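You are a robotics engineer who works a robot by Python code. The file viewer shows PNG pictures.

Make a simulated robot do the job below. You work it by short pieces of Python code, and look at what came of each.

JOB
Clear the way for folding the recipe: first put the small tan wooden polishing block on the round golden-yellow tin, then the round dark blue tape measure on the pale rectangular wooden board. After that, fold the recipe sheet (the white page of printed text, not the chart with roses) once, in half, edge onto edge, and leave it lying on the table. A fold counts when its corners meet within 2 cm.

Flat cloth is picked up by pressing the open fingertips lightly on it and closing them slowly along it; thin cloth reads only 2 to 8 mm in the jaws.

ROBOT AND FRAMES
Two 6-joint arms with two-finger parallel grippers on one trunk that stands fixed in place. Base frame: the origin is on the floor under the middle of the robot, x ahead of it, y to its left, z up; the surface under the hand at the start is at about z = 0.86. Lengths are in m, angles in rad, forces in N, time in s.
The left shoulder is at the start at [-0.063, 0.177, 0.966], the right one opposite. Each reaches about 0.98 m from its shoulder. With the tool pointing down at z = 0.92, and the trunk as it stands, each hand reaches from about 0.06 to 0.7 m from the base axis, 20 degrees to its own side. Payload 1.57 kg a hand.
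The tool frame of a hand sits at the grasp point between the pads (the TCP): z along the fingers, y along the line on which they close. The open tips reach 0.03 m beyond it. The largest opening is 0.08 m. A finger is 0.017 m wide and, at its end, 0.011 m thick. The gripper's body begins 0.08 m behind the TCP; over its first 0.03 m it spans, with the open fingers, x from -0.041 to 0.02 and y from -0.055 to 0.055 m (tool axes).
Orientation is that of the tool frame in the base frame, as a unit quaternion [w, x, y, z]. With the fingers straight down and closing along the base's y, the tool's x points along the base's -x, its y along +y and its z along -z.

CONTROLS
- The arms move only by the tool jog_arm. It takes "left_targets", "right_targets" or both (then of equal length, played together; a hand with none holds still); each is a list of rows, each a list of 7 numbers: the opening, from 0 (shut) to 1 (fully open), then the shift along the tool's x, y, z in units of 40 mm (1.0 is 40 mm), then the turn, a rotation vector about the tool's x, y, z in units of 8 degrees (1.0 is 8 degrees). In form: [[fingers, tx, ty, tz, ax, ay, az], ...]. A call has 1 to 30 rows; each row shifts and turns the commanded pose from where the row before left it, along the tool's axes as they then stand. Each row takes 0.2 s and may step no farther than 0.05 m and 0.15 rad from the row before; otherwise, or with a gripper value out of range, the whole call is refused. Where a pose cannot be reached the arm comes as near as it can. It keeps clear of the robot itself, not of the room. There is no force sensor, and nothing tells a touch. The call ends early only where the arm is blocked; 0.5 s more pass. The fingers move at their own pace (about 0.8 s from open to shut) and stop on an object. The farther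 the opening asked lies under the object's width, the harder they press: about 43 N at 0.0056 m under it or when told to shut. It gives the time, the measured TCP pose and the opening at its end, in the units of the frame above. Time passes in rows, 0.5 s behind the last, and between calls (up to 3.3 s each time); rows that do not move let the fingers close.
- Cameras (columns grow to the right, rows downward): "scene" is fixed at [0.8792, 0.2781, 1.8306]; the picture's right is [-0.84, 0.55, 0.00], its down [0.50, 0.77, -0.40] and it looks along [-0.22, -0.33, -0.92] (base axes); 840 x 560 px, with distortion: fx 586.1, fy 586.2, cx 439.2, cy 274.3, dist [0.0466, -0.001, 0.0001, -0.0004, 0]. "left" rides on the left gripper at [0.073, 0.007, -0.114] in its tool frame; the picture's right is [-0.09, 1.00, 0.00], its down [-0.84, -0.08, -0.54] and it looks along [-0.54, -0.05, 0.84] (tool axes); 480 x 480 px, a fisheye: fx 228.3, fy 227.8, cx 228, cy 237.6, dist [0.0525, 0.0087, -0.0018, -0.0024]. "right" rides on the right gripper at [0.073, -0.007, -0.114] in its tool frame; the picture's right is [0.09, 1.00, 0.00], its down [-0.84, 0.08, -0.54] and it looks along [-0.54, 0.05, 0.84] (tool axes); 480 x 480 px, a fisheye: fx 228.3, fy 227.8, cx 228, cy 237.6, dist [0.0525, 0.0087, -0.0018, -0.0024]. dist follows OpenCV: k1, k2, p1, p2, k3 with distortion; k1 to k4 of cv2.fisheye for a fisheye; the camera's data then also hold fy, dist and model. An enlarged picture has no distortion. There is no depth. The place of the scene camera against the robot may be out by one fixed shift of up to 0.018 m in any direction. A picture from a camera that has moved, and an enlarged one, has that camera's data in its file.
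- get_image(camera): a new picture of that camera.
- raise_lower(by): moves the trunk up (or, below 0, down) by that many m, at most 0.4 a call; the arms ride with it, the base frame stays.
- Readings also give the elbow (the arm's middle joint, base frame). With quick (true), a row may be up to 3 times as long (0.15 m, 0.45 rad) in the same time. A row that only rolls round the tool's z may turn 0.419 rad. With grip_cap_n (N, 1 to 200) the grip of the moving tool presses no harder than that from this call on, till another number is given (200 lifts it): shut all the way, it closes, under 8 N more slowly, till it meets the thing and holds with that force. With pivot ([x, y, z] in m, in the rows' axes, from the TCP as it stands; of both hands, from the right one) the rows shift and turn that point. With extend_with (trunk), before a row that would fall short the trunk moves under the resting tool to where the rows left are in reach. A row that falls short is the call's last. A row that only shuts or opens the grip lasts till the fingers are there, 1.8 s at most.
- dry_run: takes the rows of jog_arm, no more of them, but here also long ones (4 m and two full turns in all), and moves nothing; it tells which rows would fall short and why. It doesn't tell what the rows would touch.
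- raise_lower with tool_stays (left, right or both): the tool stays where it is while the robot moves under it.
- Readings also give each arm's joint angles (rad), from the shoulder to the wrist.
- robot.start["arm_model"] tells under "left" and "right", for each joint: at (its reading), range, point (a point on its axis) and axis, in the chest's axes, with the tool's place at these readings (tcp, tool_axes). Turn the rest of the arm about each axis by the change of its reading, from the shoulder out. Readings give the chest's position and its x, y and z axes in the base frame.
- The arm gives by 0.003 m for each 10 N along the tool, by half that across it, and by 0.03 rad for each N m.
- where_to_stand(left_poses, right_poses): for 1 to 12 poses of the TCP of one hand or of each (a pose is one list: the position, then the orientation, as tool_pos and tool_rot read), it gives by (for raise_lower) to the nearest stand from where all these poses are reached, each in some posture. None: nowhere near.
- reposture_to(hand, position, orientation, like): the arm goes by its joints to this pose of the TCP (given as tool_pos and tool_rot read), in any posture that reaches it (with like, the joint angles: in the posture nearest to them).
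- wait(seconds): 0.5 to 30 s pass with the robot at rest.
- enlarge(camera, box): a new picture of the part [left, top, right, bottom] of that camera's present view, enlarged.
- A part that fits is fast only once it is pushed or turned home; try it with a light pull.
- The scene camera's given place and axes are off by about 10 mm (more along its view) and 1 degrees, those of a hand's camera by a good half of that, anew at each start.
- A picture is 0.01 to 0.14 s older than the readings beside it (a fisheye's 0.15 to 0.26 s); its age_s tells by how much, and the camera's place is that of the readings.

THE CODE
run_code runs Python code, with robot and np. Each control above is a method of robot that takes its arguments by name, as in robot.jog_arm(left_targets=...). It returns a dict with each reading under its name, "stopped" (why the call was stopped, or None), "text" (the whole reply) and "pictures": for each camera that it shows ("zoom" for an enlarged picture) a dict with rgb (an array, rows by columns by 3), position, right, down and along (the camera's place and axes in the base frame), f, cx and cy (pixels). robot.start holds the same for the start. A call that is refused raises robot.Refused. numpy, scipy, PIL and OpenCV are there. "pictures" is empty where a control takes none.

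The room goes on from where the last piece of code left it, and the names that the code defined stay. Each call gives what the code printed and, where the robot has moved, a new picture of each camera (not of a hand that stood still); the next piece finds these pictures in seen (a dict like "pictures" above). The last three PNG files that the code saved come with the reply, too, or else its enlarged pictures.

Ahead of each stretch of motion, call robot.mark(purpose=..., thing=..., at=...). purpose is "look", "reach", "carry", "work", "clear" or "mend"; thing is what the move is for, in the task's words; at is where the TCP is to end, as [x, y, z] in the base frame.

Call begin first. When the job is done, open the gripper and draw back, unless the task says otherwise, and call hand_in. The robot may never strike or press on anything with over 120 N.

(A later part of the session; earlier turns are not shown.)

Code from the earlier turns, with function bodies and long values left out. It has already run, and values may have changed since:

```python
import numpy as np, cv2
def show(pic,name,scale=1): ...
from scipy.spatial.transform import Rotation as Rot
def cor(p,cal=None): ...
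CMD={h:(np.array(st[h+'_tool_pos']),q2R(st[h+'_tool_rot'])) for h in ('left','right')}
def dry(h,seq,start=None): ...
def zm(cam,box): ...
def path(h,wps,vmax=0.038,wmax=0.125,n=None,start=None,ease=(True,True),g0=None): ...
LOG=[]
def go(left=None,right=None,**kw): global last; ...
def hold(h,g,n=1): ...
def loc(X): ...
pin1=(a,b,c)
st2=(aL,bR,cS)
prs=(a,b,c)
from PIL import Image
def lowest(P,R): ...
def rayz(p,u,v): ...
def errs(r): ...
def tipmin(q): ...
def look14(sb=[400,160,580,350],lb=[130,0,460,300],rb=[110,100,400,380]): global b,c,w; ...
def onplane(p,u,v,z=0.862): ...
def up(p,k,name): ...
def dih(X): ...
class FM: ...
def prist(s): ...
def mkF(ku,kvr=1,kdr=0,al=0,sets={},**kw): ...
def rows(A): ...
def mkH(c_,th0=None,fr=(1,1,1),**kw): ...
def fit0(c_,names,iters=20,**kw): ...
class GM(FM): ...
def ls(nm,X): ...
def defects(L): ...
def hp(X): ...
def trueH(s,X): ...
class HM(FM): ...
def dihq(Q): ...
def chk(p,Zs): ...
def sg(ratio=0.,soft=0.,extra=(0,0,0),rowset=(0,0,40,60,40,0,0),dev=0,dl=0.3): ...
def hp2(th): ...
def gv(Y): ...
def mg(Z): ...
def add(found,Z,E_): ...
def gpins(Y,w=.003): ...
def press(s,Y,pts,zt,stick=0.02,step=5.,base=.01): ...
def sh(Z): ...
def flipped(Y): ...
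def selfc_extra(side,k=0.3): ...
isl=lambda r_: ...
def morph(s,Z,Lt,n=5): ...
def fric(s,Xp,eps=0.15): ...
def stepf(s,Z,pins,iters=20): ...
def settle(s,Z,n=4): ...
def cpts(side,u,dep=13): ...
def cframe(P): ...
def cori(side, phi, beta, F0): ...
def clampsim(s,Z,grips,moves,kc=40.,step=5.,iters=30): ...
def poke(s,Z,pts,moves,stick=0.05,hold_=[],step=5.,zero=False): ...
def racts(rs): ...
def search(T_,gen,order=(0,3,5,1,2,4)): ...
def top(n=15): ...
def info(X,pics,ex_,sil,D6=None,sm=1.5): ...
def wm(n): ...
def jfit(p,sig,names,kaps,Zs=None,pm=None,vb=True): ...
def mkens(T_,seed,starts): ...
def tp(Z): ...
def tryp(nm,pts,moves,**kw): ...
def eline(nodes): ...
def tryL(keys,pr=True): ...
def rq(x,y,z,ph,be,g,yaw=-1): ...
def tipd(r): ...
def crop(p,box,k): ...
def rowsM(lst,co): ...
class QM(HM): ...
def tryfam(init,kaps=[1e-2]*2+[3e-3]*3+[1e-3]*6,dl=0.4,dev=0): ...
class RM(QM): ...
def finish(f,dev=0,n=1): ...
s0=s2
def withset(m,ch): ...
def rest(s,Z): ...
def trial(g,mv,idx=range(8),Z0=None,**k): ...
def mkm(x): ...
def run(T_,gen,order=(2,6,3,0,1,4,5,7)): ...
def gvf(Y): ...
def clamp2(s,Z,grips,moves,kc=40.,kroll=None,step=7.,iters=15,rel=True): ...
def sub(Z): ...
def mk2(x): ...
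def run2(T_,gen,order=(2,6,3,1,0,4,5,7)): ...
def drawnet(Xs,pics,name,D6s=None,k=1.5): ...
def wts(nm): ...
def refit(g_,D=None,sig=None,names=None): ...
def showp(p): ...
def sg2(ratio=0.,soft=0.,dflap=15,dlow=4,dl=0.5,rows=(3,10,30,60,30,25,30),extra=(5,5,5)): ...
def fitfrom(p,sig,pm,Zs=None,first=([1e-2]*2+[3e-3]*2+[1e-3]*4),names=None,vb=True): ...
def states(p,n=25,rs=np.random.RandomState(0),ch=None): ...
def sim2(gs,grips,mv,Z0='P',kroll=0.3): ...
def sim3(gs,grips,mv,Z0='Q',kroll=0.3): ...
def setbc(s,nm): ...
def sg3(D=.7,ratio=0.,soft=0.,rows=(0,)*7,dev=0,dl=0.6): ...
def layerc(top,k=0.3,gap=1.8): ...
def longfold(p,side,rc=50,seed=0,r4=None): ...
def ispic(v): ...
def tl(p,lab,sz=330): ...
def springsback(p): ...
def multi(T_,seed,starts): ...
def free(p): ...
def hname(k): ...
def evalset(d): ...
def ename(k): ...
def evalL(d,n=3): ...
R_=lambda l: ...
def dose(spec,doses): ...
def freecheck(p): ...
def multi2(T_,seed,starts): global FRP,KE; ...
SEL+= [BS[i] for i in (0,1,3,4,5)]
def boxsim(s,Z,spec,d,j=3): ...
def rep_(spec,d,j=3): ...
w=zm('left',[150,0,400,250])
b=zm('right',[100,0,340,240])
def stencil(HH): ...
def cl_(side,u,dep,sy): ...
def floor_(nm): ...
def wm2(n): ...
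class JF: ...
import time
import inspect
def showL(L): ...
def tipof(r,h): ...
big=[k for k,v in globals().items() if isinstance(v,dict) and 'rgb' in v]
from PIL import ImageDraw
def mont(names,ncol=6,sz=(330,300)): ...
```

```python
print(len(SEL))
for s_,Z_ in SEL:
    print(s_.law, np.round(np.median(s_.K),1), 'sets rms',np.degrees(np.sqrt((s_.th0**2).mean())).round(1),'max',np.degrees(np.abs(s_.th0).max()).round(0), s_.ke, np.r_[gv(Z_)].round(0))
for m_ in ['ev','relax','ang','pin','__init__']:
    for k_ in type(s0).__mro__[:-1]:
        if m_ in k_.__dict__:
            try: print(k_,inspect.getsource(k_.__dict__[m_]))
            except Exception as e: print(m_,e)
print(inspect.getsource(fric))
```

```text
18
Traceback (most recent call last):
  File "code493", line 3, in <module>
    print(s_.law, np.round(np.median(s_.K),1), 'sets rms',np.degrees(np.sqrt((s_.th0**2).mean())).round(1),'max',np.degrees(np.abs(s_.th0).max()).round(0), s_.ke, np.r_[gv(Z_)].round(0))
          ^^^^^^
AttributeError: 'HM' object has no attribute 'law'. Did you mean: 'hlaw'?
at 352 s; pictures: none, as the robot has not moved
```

```python
s_=SEL[0][0];print(type(s_).__mro__,[k for k in dir(s_) if not k.startswith('__')])
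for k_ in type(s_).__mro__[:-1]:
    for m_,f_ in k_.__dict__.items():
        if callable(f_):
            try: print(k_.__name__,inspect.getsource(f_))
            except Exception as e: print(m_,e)
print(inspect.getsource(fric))
for s_,Z_ in SEL:
    print({k:(np.round(v,2) if np.ndim(v)==0 else np.shape(v)) for k,v in s_.__dict__.items() if isinstance(v,(int,float,np.floating))}, np.r_[gv(Z_)].round(0))
```

```text
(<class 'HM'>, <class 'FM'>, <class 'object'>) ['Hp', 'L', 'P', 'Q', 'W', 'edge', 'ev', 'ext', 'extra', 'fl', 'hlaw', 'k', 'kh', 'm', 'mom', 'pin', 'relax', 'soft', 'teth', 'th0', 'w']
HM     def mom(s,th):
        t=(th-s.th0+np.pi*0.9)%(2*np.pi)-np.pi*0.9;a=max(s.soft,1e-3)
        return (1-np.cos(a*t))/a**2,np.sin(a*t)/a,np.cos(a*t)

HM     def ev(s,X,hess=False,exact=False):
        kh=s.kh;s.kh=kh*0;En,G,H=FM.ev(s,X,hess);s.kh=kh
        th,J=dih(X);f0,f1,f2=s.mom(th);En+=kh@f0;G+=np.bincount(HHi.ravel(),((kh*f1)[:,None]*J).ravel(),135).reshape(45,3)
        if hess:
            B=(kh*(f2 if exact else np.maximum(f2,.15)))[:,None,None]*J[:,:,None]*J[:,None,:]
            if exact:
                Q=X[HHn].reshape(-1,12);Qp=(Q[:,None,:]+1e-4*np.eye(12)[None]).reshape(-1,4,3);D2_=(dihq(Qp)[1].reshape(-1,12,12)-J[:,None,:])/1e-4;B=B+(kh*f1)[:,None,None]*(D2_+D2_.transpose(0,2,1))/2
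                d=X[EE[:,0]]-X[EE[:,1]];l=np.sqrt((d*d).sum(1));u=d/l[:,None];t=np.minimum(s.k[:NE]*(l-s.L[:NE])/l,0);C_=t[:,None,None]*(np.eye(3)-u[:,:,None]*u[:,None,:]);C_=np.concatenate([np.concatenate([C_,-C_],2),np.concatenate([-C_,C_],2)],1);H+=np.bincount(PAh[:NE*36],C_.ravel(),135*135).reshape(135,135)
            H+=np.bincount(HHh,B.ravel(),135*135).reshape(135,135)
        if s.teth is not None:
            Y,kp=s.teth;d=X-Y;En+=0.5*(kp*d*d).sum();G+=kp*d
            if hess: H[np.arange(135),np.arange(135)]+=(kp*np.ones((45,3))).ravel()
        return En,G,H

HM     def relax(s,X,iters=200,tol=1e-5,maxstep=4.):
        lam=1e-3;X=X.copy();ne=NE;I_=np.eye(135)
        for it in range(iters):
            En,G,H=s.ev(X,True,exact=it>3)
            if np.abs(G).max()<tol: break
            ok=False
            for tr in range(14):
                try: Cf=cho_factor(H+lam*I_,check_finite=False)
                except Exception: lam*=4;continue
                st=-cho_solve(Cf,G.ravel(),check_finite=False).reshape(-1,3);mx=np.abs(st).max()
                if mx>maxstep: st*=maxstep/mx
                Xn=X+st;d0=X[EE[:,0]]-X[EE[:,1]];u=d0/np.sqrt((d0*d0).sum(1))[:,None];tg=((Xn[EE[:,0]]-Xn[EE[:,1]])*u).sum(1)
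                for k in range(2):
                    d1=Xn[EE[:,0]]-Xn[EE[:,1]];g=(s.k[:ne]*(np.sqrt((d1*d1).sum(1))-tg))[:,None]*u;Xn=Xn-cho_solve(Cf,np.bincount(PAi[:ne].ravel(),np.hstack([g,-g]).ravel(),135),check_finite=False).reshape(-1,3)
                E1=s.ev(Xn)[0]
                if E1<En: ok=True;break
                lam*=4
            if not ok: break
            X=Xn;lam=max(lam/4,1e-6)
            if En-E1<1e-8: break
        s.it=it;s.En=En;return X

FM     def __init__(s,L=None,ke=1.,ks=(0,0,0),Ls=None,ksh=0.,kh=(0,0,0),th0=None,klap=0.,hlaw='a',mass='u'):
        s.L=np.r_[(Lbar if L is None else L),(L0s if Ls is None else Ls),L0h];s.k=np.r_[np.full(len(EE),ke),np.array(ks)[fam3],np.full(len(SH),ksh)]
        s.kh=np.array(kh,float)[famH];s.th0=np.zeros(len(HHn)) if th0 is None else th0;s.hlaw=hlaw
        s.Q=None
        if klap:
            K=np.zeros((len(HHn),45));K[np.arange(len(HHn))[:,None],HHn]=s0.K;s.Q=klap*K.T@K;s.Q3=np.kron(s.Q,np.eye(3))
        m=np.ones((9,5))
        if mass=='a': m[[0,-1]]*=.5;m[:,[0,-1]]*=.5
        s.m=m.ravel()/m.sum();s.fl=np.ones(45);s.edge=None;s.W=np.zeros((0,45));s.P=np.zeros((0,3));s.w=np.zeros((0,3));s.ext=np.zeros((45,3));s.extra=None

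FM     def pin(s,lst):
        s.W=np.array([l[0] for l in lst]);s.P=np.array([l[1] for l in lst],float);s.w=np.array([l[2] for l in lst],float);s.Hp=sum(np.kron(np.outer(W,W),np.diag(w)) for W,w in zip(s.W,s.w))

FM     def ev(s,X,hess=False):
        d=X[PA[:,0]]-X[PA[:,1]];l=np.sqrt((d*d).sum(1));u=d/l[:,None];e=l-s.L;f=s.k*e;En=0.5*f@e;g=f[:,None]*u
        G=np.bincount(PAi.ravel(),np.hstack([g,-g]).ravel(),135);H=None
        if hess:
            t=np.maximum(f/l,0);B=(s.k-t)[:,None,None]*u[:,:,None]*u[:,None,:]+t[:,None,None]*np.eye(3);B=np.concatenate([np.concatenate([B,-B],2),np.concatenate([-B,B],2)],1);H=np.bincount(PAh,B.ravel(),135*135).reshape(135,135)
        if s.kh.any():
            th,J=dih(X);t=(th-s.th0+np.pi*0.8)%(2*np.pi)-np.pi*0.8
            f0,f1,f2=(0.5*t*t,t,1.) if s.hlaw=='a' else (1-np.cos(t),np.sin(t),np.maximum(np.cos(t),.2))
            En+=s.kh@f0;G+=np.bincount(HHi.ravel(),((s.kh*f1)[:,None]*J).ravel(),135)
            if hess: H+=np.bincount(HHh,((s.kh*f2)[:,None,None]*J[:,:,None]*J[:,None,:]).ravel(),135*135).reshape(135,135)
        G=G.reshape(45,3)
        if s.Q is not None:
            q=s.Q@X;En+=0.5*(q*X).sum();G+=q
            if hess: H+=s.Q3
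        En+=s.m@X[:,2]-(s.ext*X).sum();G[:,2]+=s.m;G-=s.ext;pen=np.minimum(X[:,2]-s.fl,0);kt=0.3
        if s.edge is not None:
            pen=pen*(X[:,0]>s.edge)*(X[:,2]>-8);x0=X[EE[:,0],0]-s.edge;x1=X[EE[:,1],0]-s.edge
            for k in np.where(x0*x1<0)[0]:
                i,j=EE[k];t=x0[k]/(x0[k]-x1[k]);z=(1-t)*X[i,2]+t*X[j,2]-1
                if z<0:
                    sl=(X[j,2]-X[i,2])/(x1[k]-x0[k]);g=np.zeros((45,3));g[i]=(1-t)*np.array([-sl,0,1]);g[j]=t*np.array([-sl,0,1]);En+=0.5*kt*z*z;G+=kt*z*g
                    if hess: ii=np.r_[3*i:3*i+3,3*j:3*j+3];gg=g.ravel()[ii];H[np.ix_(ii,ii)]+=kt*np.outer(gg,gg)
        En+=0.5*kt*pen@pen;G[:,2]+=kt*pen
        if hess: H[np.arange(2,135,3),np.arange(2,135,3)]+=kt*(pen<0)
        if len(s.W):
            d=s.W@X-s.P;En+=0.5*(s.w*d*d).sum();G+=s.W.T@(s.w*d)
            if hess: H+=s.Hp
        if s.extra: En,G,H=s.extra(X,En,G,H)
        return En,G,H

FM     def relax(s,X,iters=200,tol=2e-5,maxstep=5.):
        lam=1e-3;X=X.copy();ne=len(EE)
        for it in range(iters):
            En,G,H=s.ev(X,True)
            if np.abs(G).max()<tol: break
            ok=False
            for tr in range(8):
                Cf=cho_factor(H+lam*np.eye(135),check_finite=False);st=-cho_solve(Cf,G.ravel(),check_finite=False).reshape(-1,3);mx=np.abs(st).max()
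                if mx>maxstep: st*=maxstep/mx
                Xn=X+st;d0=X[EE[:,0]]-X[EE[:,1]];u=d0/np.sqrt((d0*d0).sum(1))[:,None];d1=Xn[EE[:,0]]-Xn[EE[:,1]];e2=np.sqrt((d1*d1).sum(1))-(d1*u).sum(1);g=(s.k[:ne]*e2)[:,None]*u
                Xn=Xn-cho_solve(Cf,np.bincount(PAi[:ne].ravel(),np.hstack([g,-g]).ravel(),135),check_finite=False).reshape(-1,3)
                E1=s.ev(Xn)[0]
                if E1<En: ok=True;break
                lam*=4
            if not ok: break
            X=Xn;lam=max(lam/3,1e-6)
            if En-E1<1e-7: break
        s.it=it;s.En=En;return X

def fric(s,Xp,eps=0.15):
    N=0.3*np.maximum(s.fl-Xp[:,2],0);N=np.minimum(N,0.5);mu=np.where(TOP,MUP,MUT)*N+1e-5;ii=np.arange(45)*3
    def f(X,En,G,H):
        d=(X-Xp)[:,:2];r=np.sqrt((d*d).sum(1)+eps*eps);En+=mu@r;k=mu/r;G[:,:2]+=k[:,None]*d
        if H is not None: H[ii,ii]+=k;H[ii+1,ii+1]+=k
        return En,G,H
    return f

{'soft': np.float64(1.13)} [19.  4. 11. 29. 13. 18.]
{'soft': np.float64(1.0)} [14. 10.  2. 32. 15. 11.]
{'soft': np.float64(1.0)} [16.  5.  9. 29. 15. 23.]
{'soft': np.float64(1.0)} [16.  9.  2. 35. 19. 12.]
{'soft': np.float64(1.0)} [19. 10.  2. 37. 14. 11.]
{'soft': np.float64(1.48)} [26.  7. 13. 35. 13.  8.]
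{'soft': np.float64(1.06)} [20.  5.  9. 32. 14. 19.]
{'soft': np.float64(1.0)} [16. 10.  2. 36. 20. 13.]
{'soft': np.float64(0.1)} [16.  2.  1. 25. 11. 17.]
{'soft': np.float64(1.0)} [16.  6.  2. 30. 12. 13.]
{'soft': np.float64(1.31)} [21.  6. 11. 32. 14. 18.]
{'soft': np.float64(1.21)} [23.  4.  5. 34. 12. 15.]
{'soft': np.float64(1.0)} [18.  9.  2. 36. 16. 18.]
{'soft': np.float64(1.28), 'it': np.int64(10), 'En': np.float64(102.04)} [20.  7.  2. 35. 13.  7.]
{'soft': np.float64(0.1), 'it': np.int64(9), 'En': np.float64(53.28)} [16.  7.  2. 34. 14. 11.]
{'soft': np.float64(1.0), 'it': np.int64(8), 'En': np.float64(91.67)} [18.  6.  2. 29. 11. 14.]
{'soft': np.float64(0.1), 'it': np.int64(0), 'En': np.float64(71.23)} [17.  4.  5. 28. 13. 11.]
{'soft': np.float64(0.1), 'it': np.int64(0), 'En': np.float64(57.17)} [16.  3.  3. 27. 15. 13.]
at 352 s; pictures: none, as the robot has not moved
```

```python
import linecache
src={}
for i in range(1,500):
    t_=''.join(linecache.getlines('code%d'%i))
    if t_: src[i]=t_
mv=[i for i,t_ in src.items() if 'go(' in t_ and 'robot.mark' in t_]
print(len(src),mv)
k_=0
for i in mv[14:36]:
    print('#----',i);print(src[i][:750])
```

```text
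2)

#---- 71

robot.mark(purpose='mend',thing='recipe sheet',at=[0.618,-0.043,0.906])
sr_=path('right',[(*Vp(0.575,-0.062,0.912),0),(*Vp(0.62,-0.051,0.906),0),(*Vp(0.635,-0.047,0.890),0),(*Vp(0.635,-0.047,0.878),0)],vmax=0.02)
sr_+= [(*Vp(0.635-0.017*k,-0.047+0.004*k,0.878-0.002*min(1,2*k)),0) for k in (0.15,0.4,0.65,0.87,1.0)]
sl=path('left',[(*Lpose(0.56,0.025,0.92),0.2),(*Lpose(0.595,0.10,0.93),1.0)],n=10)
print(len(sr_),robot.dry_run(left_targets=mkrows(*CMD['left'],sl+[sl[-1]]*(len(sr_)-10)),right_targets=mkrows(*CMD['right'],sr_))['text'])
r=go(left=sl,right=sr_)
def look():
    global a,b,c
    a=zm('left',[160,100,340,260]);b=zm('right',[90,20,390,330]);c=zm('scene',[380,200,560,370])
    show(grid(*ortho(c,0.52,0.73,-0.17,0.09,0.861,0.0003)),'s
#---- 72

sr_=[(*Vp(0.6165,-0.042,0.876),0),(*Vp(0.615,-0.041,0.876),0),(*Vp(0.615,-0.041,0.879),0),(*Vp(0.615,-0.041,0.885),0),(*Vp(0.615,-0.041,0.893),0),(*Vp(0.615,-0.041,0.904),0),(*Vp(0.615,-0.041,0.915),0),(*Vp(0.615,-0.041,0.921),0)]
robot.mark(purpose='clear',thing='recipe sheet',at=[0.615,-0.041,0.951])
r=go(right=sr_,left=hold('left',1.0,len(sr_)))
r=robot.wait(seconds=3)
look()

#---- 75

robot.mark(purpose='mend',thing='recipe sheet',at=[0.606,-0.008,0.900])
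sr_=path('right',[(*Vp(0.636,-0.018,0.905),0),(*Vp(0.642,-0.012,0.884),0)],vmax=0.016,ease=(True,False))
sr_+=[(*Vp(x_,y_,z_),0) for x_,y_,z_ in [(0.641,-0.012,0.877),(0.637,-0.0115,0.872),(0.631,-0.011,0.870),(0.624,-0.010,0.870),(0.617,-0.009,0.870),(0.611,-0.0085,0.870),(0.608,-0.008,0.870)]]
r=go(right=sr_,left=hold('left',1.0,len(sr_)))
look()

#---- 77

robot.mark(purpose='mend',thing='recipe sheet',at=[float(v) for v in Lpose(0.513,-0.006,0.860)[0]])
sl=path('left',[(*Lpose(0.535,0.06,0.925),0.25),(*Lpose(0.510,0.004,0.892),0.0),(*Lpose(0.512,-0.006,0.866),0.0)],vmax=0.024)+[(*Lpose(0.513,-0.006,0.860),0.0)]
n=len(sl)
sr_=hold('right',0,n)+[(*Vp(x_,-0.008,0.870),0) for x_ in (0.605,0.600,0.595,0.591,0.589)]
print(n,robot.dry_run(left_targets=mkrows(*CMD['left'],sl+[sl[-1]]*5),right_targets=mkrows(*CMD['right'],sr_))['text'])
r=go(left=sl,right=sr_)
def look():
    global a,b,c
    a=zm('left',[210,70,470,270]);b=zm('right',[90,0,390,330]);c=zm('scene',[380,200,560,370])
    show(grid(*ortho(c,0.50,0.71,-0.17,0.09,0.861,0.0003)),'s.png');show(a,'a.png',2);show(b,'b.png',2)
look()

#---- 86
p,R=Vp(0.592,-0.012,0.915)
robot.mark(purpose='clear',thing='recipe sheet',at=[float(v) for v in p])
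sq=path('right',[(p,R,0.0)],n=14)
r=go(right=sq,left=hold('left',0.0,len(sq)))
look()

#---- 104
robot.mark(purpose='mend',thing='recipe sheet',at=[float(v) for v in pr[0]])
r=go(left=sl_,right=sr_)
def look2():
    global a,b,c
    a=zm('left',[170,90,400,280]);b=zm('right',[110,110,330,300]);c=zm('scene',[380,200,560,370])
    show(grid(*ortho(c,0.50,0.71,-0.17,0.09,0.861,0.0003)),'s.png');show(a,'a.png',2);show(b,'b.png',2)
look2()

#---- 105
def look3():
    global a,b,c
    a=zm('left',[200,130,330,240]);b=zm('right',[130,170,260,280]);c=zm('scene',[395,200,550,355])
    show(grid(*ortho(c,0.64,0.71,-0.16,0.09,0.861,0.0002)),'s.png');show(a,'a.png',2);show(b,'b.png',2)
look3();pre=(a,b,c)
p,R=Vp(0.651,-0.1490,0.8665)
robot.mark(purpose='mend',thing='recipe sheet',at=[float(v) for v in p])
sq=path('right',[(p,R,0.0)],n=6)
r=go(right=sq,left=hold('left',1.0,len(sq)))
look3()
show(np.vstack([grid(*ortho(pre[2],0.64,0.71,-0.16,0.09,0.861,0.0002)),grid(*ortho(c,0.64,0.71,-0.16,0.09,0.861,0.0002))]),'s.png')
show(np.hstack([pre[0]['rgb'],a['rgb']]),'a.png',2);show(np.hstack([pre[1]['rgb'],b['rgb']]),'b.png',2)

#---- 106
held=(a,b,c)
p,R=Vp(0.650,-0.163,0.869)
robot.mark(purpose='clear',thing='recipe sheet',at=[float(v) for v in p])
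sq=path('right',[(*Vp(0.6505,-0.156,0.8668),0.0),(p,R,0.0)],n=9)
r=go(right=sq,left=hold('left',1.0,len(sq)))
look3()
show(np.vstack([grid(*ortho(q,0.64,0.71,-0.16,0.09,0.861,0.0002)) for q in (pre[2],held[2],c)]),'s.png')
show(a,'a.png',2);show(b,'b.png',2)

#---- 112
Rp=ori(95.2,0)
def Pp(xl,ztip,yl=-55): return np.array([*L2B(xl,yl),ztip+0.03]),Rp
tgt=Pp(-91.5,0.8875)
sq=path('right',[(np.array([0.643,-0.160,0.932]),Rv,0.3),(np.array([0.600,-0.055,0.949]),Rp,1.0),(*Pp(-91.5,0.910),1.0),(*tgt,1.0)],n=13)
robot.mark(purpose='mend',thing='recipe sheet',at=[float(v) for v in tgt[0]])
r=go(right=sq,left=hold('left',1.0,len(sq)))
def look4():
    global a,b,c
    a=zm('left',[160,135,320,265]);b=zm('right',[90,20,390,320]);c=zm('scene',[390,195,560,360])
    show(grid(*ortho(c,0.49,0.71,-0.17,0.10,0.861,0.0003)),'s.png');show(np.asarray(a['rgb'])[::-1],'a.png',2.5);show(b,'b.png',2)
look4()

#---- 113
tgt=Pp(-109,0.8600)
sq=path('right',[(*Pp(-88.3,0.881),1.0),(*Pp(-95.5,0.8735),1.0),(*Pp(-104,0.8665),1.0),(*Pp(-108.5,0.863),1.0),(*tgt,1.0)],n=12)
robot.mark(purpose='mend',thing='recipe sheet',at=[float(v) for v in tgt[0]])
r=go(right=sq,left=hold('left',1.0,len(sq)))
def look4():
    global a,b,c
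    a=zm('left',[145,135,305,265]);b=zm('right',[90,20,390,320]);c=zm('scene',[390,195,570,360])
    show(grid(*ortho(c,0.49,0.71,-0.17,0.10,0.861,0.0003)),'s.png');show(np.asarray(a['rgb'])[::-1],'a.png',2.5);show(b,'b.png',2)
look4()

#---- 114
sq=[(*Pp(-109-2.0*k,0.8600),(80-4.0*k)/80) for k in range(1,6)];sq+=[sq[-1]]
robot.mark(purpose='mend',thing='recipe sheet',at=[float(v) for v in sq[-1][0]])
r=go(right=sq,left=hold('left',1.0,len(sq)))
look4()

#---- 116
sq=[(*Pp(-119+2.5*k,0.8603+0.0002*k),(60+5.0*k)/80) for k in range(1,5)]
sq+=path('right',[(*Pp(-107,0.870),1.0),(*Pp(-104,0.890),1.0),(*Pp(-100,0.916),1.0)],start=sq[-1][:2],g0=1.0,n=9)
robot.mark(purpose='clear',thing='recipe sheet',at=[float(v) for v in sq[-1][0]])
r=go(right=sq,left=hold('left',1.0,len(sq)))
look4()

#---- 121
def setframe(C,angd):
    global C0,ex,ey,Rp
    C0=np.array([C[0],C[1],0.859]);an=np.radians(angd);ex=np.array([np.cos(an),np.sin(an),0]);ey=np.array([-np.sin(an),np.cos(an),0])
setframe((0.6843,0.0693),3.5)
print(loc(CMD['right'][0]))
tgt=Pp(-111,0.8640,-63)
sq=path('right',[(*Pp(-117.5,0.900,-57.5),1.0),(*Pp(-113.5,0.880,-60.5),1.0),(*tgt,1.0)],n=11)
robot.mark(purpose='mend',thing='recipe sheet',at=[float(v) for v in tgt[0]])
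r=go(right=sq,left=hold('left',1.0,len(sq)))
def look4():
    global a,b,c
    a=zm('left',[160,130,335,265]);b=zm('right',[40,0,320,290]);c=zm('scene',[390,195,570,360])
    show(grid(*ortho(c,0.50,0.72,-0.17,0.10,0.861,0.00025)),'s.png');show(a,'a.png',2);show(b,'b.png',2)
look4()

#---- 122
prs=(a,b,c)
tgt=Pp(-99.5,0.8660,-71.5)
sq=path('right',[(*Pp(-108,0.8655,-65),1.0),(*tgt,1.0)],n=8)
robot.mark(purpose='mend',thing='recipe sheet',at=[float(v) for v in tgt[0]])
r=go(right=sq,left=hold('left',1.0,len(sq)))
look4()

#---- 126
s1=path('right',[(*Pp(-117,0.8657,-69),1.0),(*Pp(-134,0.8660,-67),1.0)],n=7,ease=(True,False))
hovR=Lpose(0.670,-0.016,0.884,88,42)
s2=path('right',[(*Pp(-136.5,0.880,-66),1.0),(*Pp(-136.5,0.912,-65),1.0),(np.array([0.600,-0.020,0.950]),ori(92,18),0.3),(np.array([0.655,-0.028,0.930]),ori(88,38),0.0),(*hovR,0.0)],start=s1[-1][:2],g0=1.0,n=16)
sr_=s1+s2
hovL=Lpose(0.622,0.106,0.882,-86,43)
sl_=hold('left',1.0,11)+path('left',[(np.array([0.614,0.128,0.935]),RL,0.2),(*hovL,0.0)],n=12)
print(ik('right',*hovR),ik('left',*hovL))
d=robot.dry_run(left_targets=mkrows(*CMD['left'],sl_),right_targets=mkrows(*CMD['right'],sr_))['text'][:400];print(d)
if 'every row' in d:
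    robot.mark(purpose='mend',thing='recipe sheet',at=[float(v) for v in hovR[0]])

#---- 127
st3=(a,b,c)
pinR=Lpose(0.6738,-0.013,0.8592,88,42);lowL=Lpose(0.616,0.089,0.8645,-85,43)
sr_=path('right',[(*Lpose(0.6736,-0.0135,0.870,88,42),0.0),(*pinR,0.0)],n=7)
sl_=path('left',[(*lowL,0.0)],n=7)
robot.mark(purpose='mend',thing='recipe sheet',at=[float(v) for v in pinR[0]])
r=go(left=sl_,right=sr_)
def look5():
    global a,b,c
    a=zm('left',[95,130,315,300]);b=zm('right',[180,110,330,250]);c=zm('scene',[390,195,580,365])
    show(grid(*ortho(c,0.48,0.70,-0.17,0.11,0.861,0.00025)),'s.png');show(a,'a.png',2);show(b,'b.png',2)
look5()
at 352 s; pictures: none, as the robot has not moved
```

```python
show(np.hstack([np.array(Image.fromarray(p_['rgb']).resize((int(p_['rgb'].shape[1]*620/p_['rgb'].shape[0]),620),Image.LANCZOS)) for p_ in pin1]),'c.png')
show(np.hstack([np.array(Image.fromarray(p_['rgb']).resize((int(p_['rgb'].shape[1]*620/p_['rgb'].shape[0]),620),Image.LANCZOS)) for p_ in st2]),'l.png')
show(np.hstack([np.array(Image.fromarray(p_['rgb']).resize((int(p_['rgb'].shape[1]*620/p_['rgb'].shape[0]),620),Image.LANCZOS)) for p_ in prs]),'r.png')
import os
fs=sorted(os.listdir('pics'),key=lambda f:int(f.split('_')[0]) if f.split('_')[0].isdigit() else -1);print(len(fs),fs[395:500])
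```

```text
2004 ['327_zoom.png', '328_zoom.png', '328_zoom.json', '329_zoom.json', '329_zoom.png', '330_scene.png', '330_left.png', '330_right.json', '330_right.png', '330_left.json', '330_scene.json', '332_zoom.png', '332_zoom.json', '333_zoom.json', '333_zoom.png', '334_zoom.png', '334_zoom.json', '335_left.png', '335_scene.json', '335_left.json', '335_right.png', '335_right.json', '335_scene.png', '336_zoom.json', '336_zoom.png', '337_zoom.png', '337_zoom.json', '338_zoom.json', '338_zoom.png', '339_zoom.json', '339_zoom.png', '340_zoom.png', '340_zoom.json', '343_zoom.json', '343_zoom.png', '344_zoom.json', '344_zoom.png', '345_zoom.json', '345_zoom.png', '346_scene.json', '346_scene.png', '346_left.json', '346_right.json', '346_left.png', '346_right.png', '349_zoom.png', '349_zoom.json', '350_zoom.json', '350_zoom.png', '351_zoom.png', '351_zoom.json', '352_right.json', '352_right.png', '352_left.json', '352_scene.json', '352_scene.png', '352_left.png', '354_zoom.png', '354_zoom.json', '355_zoom.json', '355_zoom.png', '356_zoom.json', '356_zoom.png', '357_right.png', '357_scene.json', '357_left.json', '357_right.json', '357_scene.png', '357_left.png', '358_zoom.png', '358_zoom.json', '359_zoom.png', '359_zoom.json', '362_zoom.json', '362_zoom.png', '363_zoom.json', '363_zoom.png', '364_zoom.json', '364_zoom.png', '365_left.png', '365_left.json', '365_scene.json', '365_right.json', '365_right.png', '365_scene.png', '366_scene.json', '366_scene.png', '367_zoom.json', '367_zoom.png', '368_zoom.png', '368_zoom.json', '369_zoom.png', '369_zoom.json', '370_left.png', '370_left.json', '371_zoom.json', '371_zoom.png', '372_zoom.png', '372_zoom.json', '373_zoom.json', '373_zoom.png', '374_zoom.json', '374_zoom.png', '376_zoom.png', '376_zoom.json']
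at 352 s; pictures: none, as the robot has not moved
```

View /tmp/c.png

```text
The path /tmp/c.png does not exist. Please provide a valid path.
```

```python
def row_(ps,h=620): return np.hstack([np.array(Image.fromarray(p_['rgb']).resize((int(p_['rgb'].shape[1]*h/p_['rgb'].shape[0]),h),Image.LANCZOS)) for p_ in ps])
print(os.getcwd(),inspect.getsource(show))
show(row_(pin1),'c.png');show(row_(st2),'l.png');show(row_(prs),'r.png')
```

```text
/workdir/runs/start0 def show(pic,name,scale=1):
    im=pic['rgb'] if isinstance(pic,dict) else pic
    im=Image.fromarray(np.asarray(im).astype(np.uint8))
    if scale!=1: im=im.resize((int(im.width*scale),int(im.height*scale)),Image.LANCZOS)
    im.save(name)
at 352 s; pictures: none, as the robot has not moved
```

View /workdir/runs/start0/c.png

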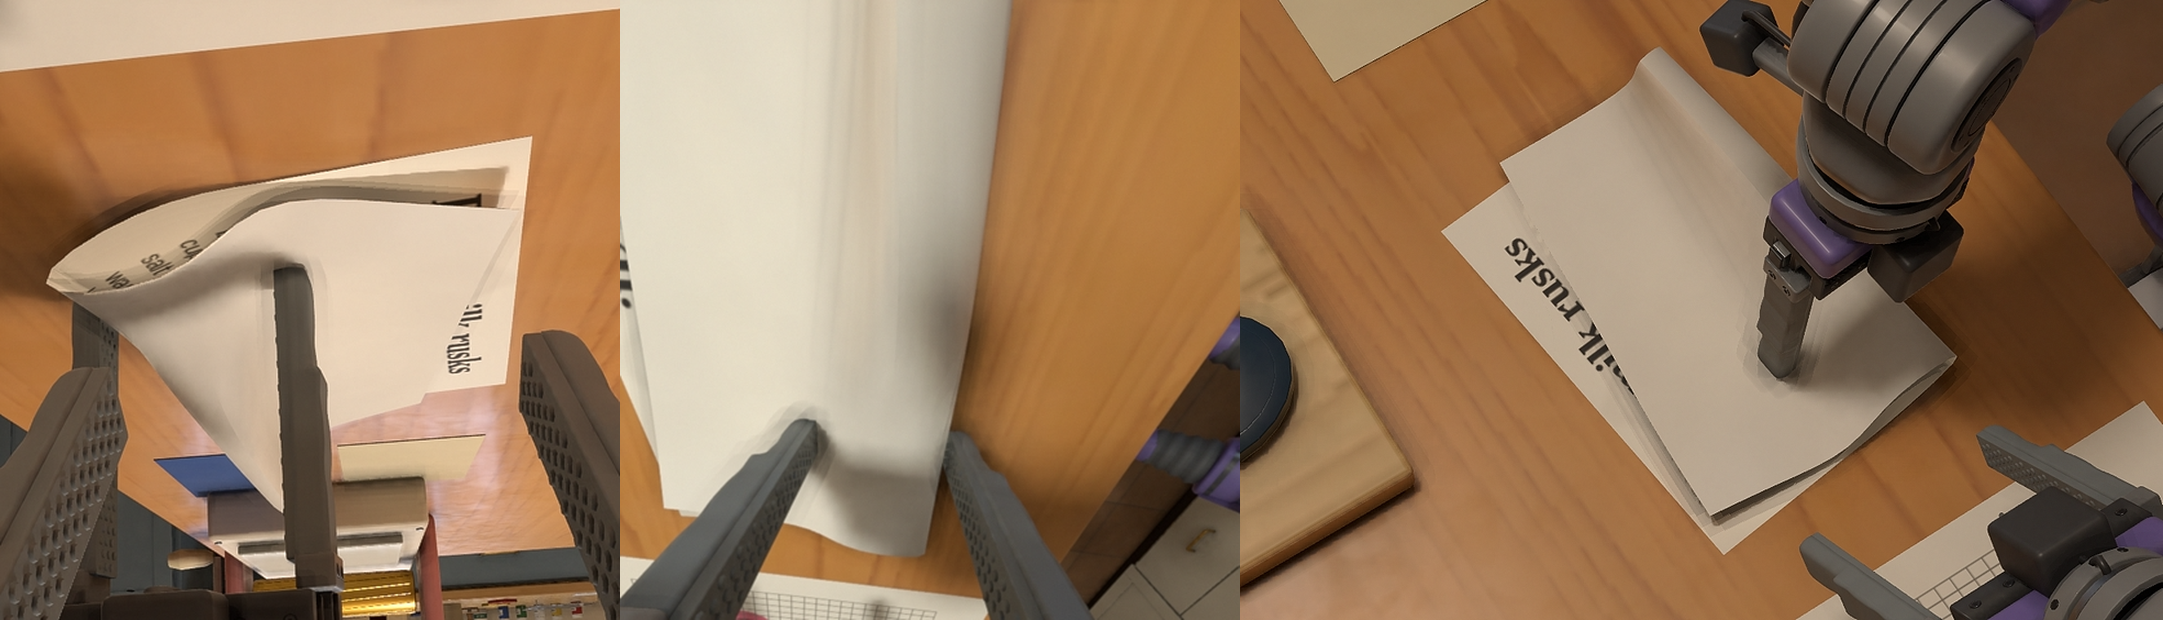

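View /workdir/runs/start0/l.png

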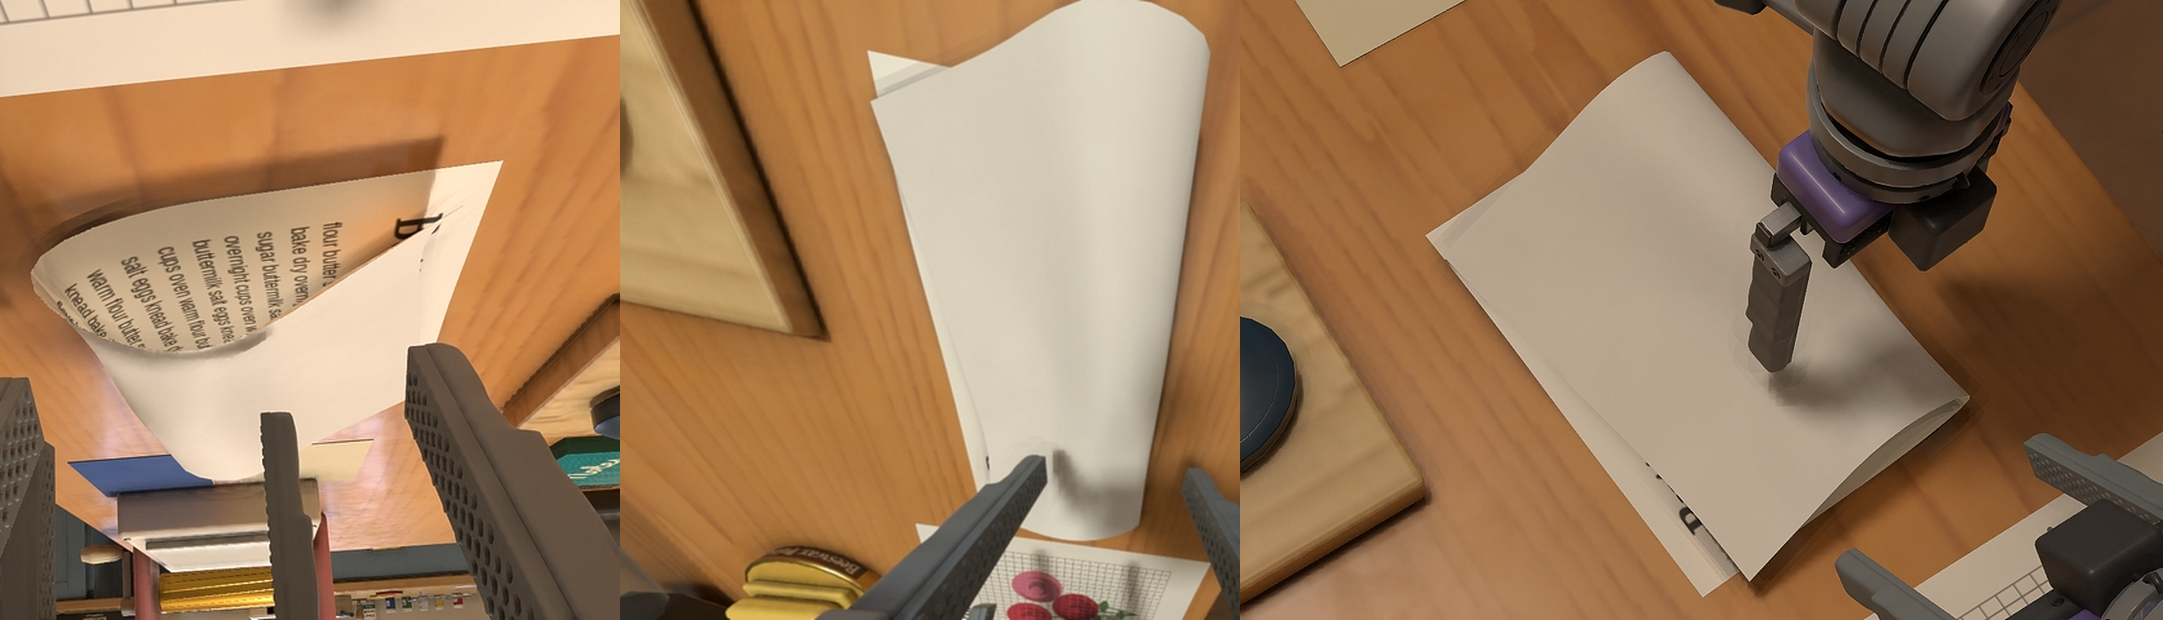

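View /workdir/runs/start0/r.png

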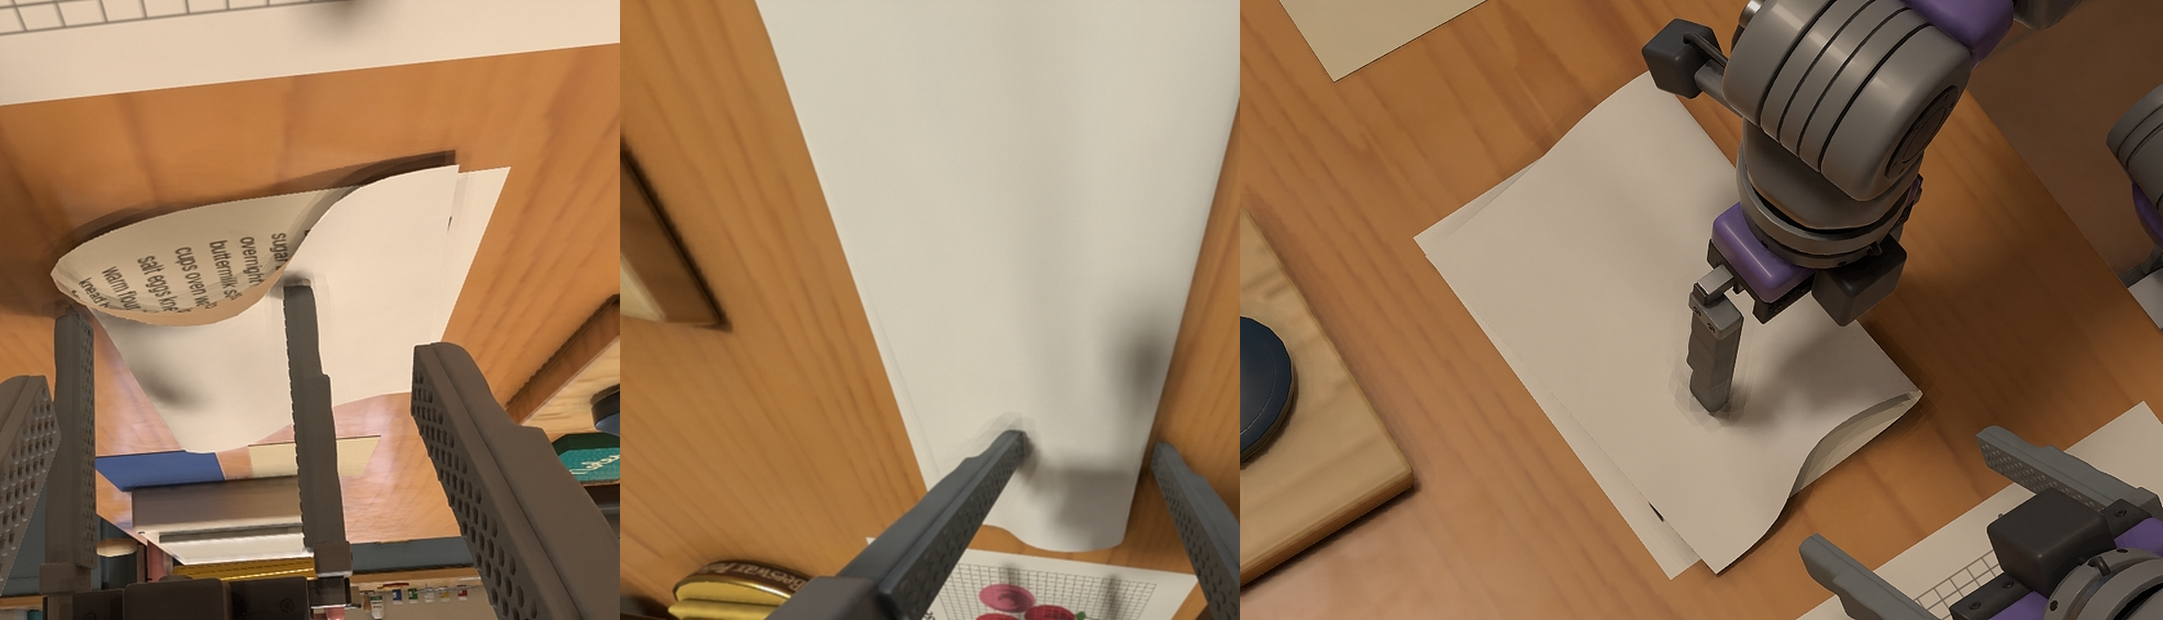

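```python
np.set_printoptions(precision=1,suppress=True,linewidth=220)
t0=time.time()
for spec in [{'lon(5,3)':1},{'lon(4,3)':1},{'lon(4,3)':.5,'lon(5,3)':.5}]:
    for d in (4,8):
        rep_(spec,d)
        if time.time()-t0>100: break
print(time.time()-t0)
```

```text
{'lon(5,3)': 1} 4 [-3.  6. 14. 10. 11. 19.] 3D [36. 19. 29. 28. 20. 20. 24. 47. 37. 30. 23. 26. 19. 23. 16. 33. 23. 20.] pass 4 plan 17
{'lon(5,3)': 1} 8 [-2.  5. 18.  2. 11. 19.] 3D [22. 27. 46. 34. 24. 19. 20. 34. 24. 31. 11. 24. 25. 18. 24. 37. 23. 21.] pass 3 plan 18
{'lon(4,3)': 1} 4 [ 6.  3.  8. 15. 10. 13.] 3D [27. 17. 29. 30. 21. 39. 23. 40. 15. 20. 23. 19. 18. 25. 16. 37. 19. 24.] pass 7 plan 12
{'lon(4,3)': 1} 8 [-2.  2.  8.  5.  9. 14.] 3D [26. 12. 28. 26. 39. 35. 19. 38. 16. 16. 17. 18. 12. 23. 15. 33. 13. 18.] pass 10 plan 16
{'lon(4,3)': 0.5, 'lon(5,3)': 0.5} 4 [ 2.  4.  9. 12.  9. 13.] 3D [31. 15. 37. 30. 19. 27. 23. 42. 16. 19. 22. 22. 12. 24. 16. 38. 19. 23.] pass 7 plan 14
{'lon(4,3)': 0.5, 'lon(5,3)': 0.5} 8 [-5.  4. 15.  4.  9. 20.] 3D [29. 15. 30. 26. 30. 26. 18. 42. 32. 27. 16. 19. 18. 20. 15. 37. 24. 18.] pass 7 plan 18
28.31957983970642
at 352 s; pictures: none, as the robot has not moved
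```

```python
np.set_printoptions(precision=3,suppress=True,linewidth=220)
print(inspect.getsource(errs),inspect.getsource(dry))
q1=rq(-92,-178,34,2,24,0.36);q2=rq(-120,-171,33,0,25,0.44,0)
sq=path('right',[q1,q2],n=9)
print([round(tipmin(q),4) for q in sq],[round(lowest(*q[:2]),3) for q in sq])
print(dry('right',sq))
```

```text
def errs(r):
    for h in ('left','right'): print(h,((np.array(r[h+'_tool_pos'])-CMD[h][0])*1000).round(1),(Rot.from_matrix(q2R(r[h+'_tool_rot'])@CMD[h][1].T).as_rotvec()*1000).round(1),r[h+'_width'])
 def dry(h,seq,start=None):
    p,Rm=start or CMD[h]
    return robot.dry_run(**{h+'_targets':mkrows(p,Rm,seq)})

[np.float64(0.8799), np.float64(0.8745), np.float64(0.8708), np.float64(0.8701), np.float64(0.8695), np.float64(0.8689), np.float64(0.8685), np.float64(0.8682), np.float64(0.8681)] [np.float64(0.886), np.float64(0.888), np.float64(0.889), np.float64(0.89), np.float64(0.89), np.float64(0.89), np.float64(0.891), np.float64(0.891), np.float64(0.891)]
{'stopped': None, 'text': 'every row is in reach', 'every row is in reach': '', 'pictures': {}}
at 352 s; pictures: scene
```

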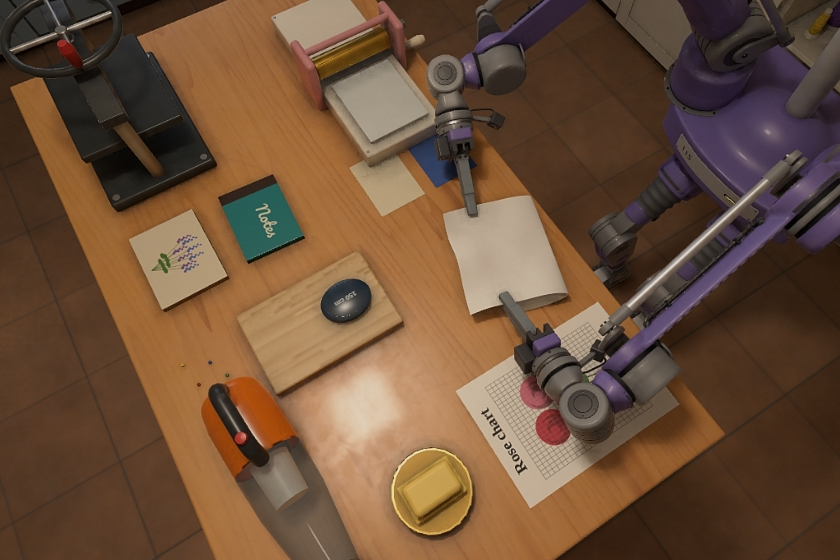

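```python
sq=hold('right',0.15,1)+path('right',[q1,q2],n=8,g0=0.15)
robot.mark(purpose='mend',thing='recipe sheet',at=[float(v) for v in q2[0]])
r=go(right=sq,left=hold('left',0.0,len(sq)));errs(r)
look14([390,160,580,350],[100,40,400,340],[80,30,400,350])
```

```text
left [0.602 0.056 0.906] err mm [0.2 0.4 0.3] rot deg [0.21 0.04 0.2 ] w 0.0014
right [ 0.519 -0.142  0.907] err mm [0.8 0.8 0.8] rot deg [ 0.1   0.06 -0.31] w 0.035
stopped: None clock 354.8 chest [-0.0921, -0.0008, 0.9697]
left [0.2 0.4 0.3] [3.6 0.7 3.5] 0.0014
right [0.8 0.8 0.8] [ 1.8  1.  -5.4] 0.035
at 355 s; pictures: scene, right, w.png
```

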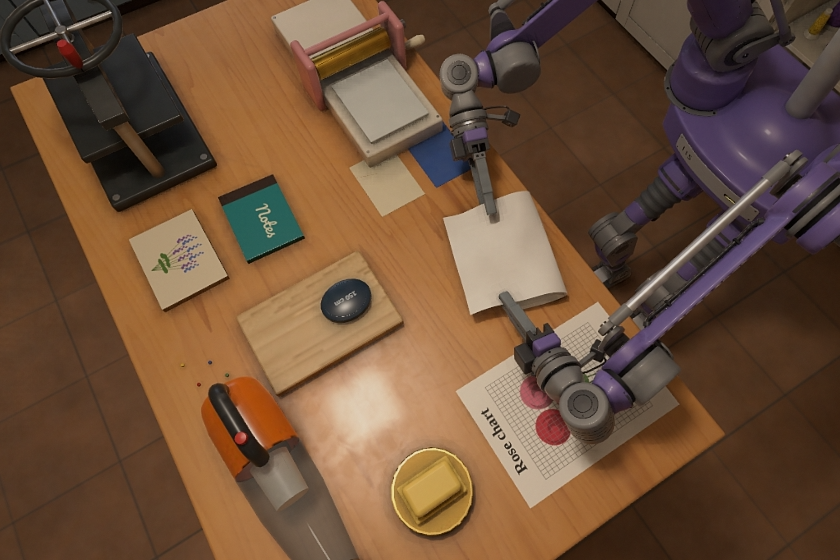

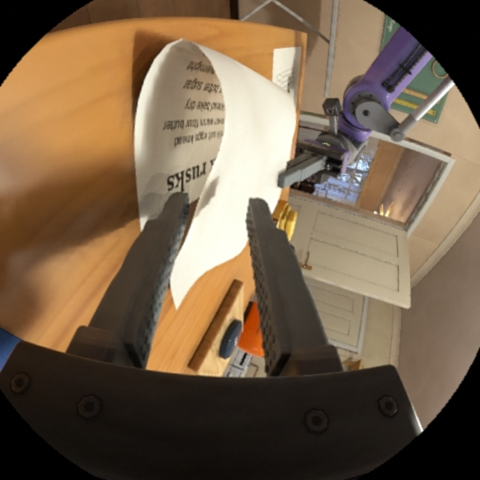

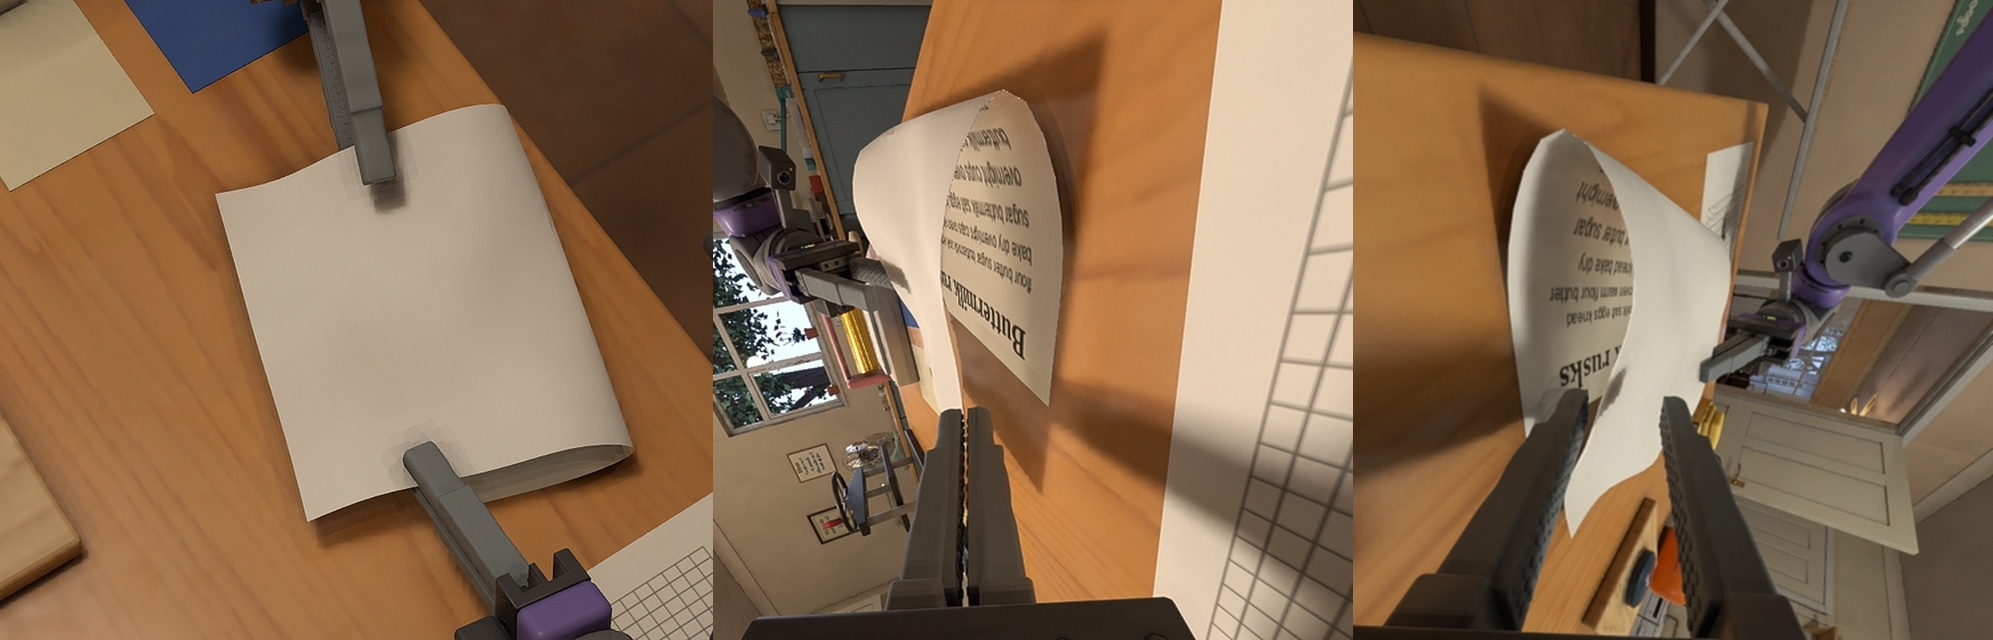

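```python
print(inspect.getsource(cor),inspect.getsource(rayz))
# pixel helpers for the look14 strip: scene part is 713 wide, then left 640, right 640
def PL(x,y): return ((x-713+0.5)*0.75-0.5,(y+0.5)*0.75-0.5)
def PR(x,y): return ((x-1353+0.5)*0.75-0.5,(y+0.5)*0.75-0.5)
for p_ in [(1527,434),(1520,400),(1513,350),(1509,290),(1509,240)]: print('R edge',loc(onplane(cor(b),*PR(*p_),0.862)).round(0))
print('C',loc(onplane(cor(w),*PL(1049,405),0.862)).round(0),'title edge',loc(onplane(cor(w),*PL(956,314),0.862)).round(0))
P,R=CMD['right'][:2]
for sx in (-1,1):
    for sy in (-1,1): print(loc(P+R@np.array([sx*0.0085,sy*0.0285,0.03])).round(1))
```

```text
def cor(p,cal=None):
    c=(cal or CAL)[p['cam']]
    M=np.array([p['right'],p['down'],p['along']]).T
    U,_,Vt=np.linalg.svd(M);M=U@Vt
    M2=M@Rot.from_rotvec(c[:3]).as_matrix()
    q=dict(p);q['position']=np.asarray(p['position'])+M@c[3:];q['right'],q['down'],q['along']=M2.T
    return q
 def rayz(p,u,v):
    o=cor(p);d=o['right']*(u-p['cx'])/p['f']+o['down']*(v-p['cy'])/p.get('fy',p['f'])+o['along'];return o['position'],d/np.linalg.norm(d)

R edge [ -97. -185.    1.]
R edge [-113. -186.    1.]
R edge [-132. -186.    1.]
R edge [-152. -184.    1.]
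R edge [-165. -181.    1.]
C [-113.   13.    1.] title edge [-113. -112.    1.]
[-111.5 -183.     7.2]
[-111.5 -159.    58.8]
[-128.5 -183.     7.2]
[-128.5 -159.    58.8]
at 355 s; pictures: none, as the robot has not moved
```

```python
for z_ in (0.861,0.865):
    print('R edge',[loc(onplane(b,*PR(*p_),z_)).round(0) for p_ in [(1527,434),(1520,400),(1513,350),(1509,290),(1509,240)]])
    print('C',loc(onplane(w,*PL(1049,405),z_)).round(0),'title edge',loc(onplane(w,*PL(956,314),z_)).round(0))
z1=zm('right',[115,140,225,250]);up(z1,1.6,'r.png')
```

```text
R edge [array([-108., -202.,    0.]), array([-125., -203.,    0.]), array([-145., -202.,    0.]), array([-165., -200.,    0.]), array([-180., -197.,    0.])]
C [-108.   10.    0.] title edge [-109. -118.    0.]
R edge [array([-111., -205.,    4.]), array([-127., -206.,    4.]), array([-147., -206.,    4.]), array([-166., -204.,    4.]), array([-180., -201.,    4.])]
C [-113.   16.    4.] title edge [-114. -105.    4.]
at 355 s; pictures: r.png
```

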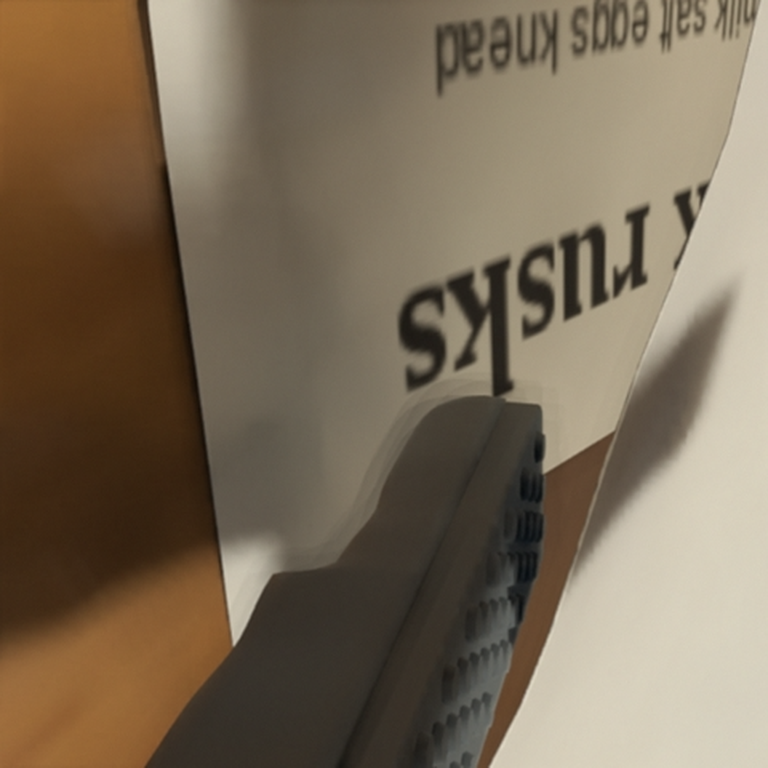

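```python
qa=rq(-120,-171,23.8,0,25,0.44,0);qb=rq(-65,-171,24.0,0,25,0.44,0)
s1=path('right',[qa],n=4);s2=path('right',[qb],n=12,start=qa[:2],g0=0.44)
sq=s1+s2
print(tipmin(qa),lowest(*qa[:2]),dry('right',sq)['text'])
robot.mark(purpose='mend',thing='recipe sheet',at=[float(v) for v in qb[0]])
r=go(right=sq,left=hold('left',0.0,len(sq)));errs(r)
look14([390,160,580,350],[100,40,400,340],[80,30,400,350])
```

```text
0.8588795972907519 0.8814410805044612 every row is in reach
left [0.602 0.056 0.907] err mm [ 0.8 -0.1  0.4] rot deg [ 0.21 -0.03  0.11] w 0.0014
right [ 0.571 -0.16   0.899] err mm [ 0.2 -0.8  1.4] rot deg [ 0.22  0.17 -0.08] w 0.0342
stopped: None clock 358.5 chest [-0.0922, -0.0008, 0.9697]
left [ 0.8 -0.1  0.4] [ 3.6 -0.5  1.9] 0.0014
right [ 0.2 -0.8  1.4] [ 3.8  3.  -1.5] 0.0342
at 359 s; pictures: scene, right, w.png
```

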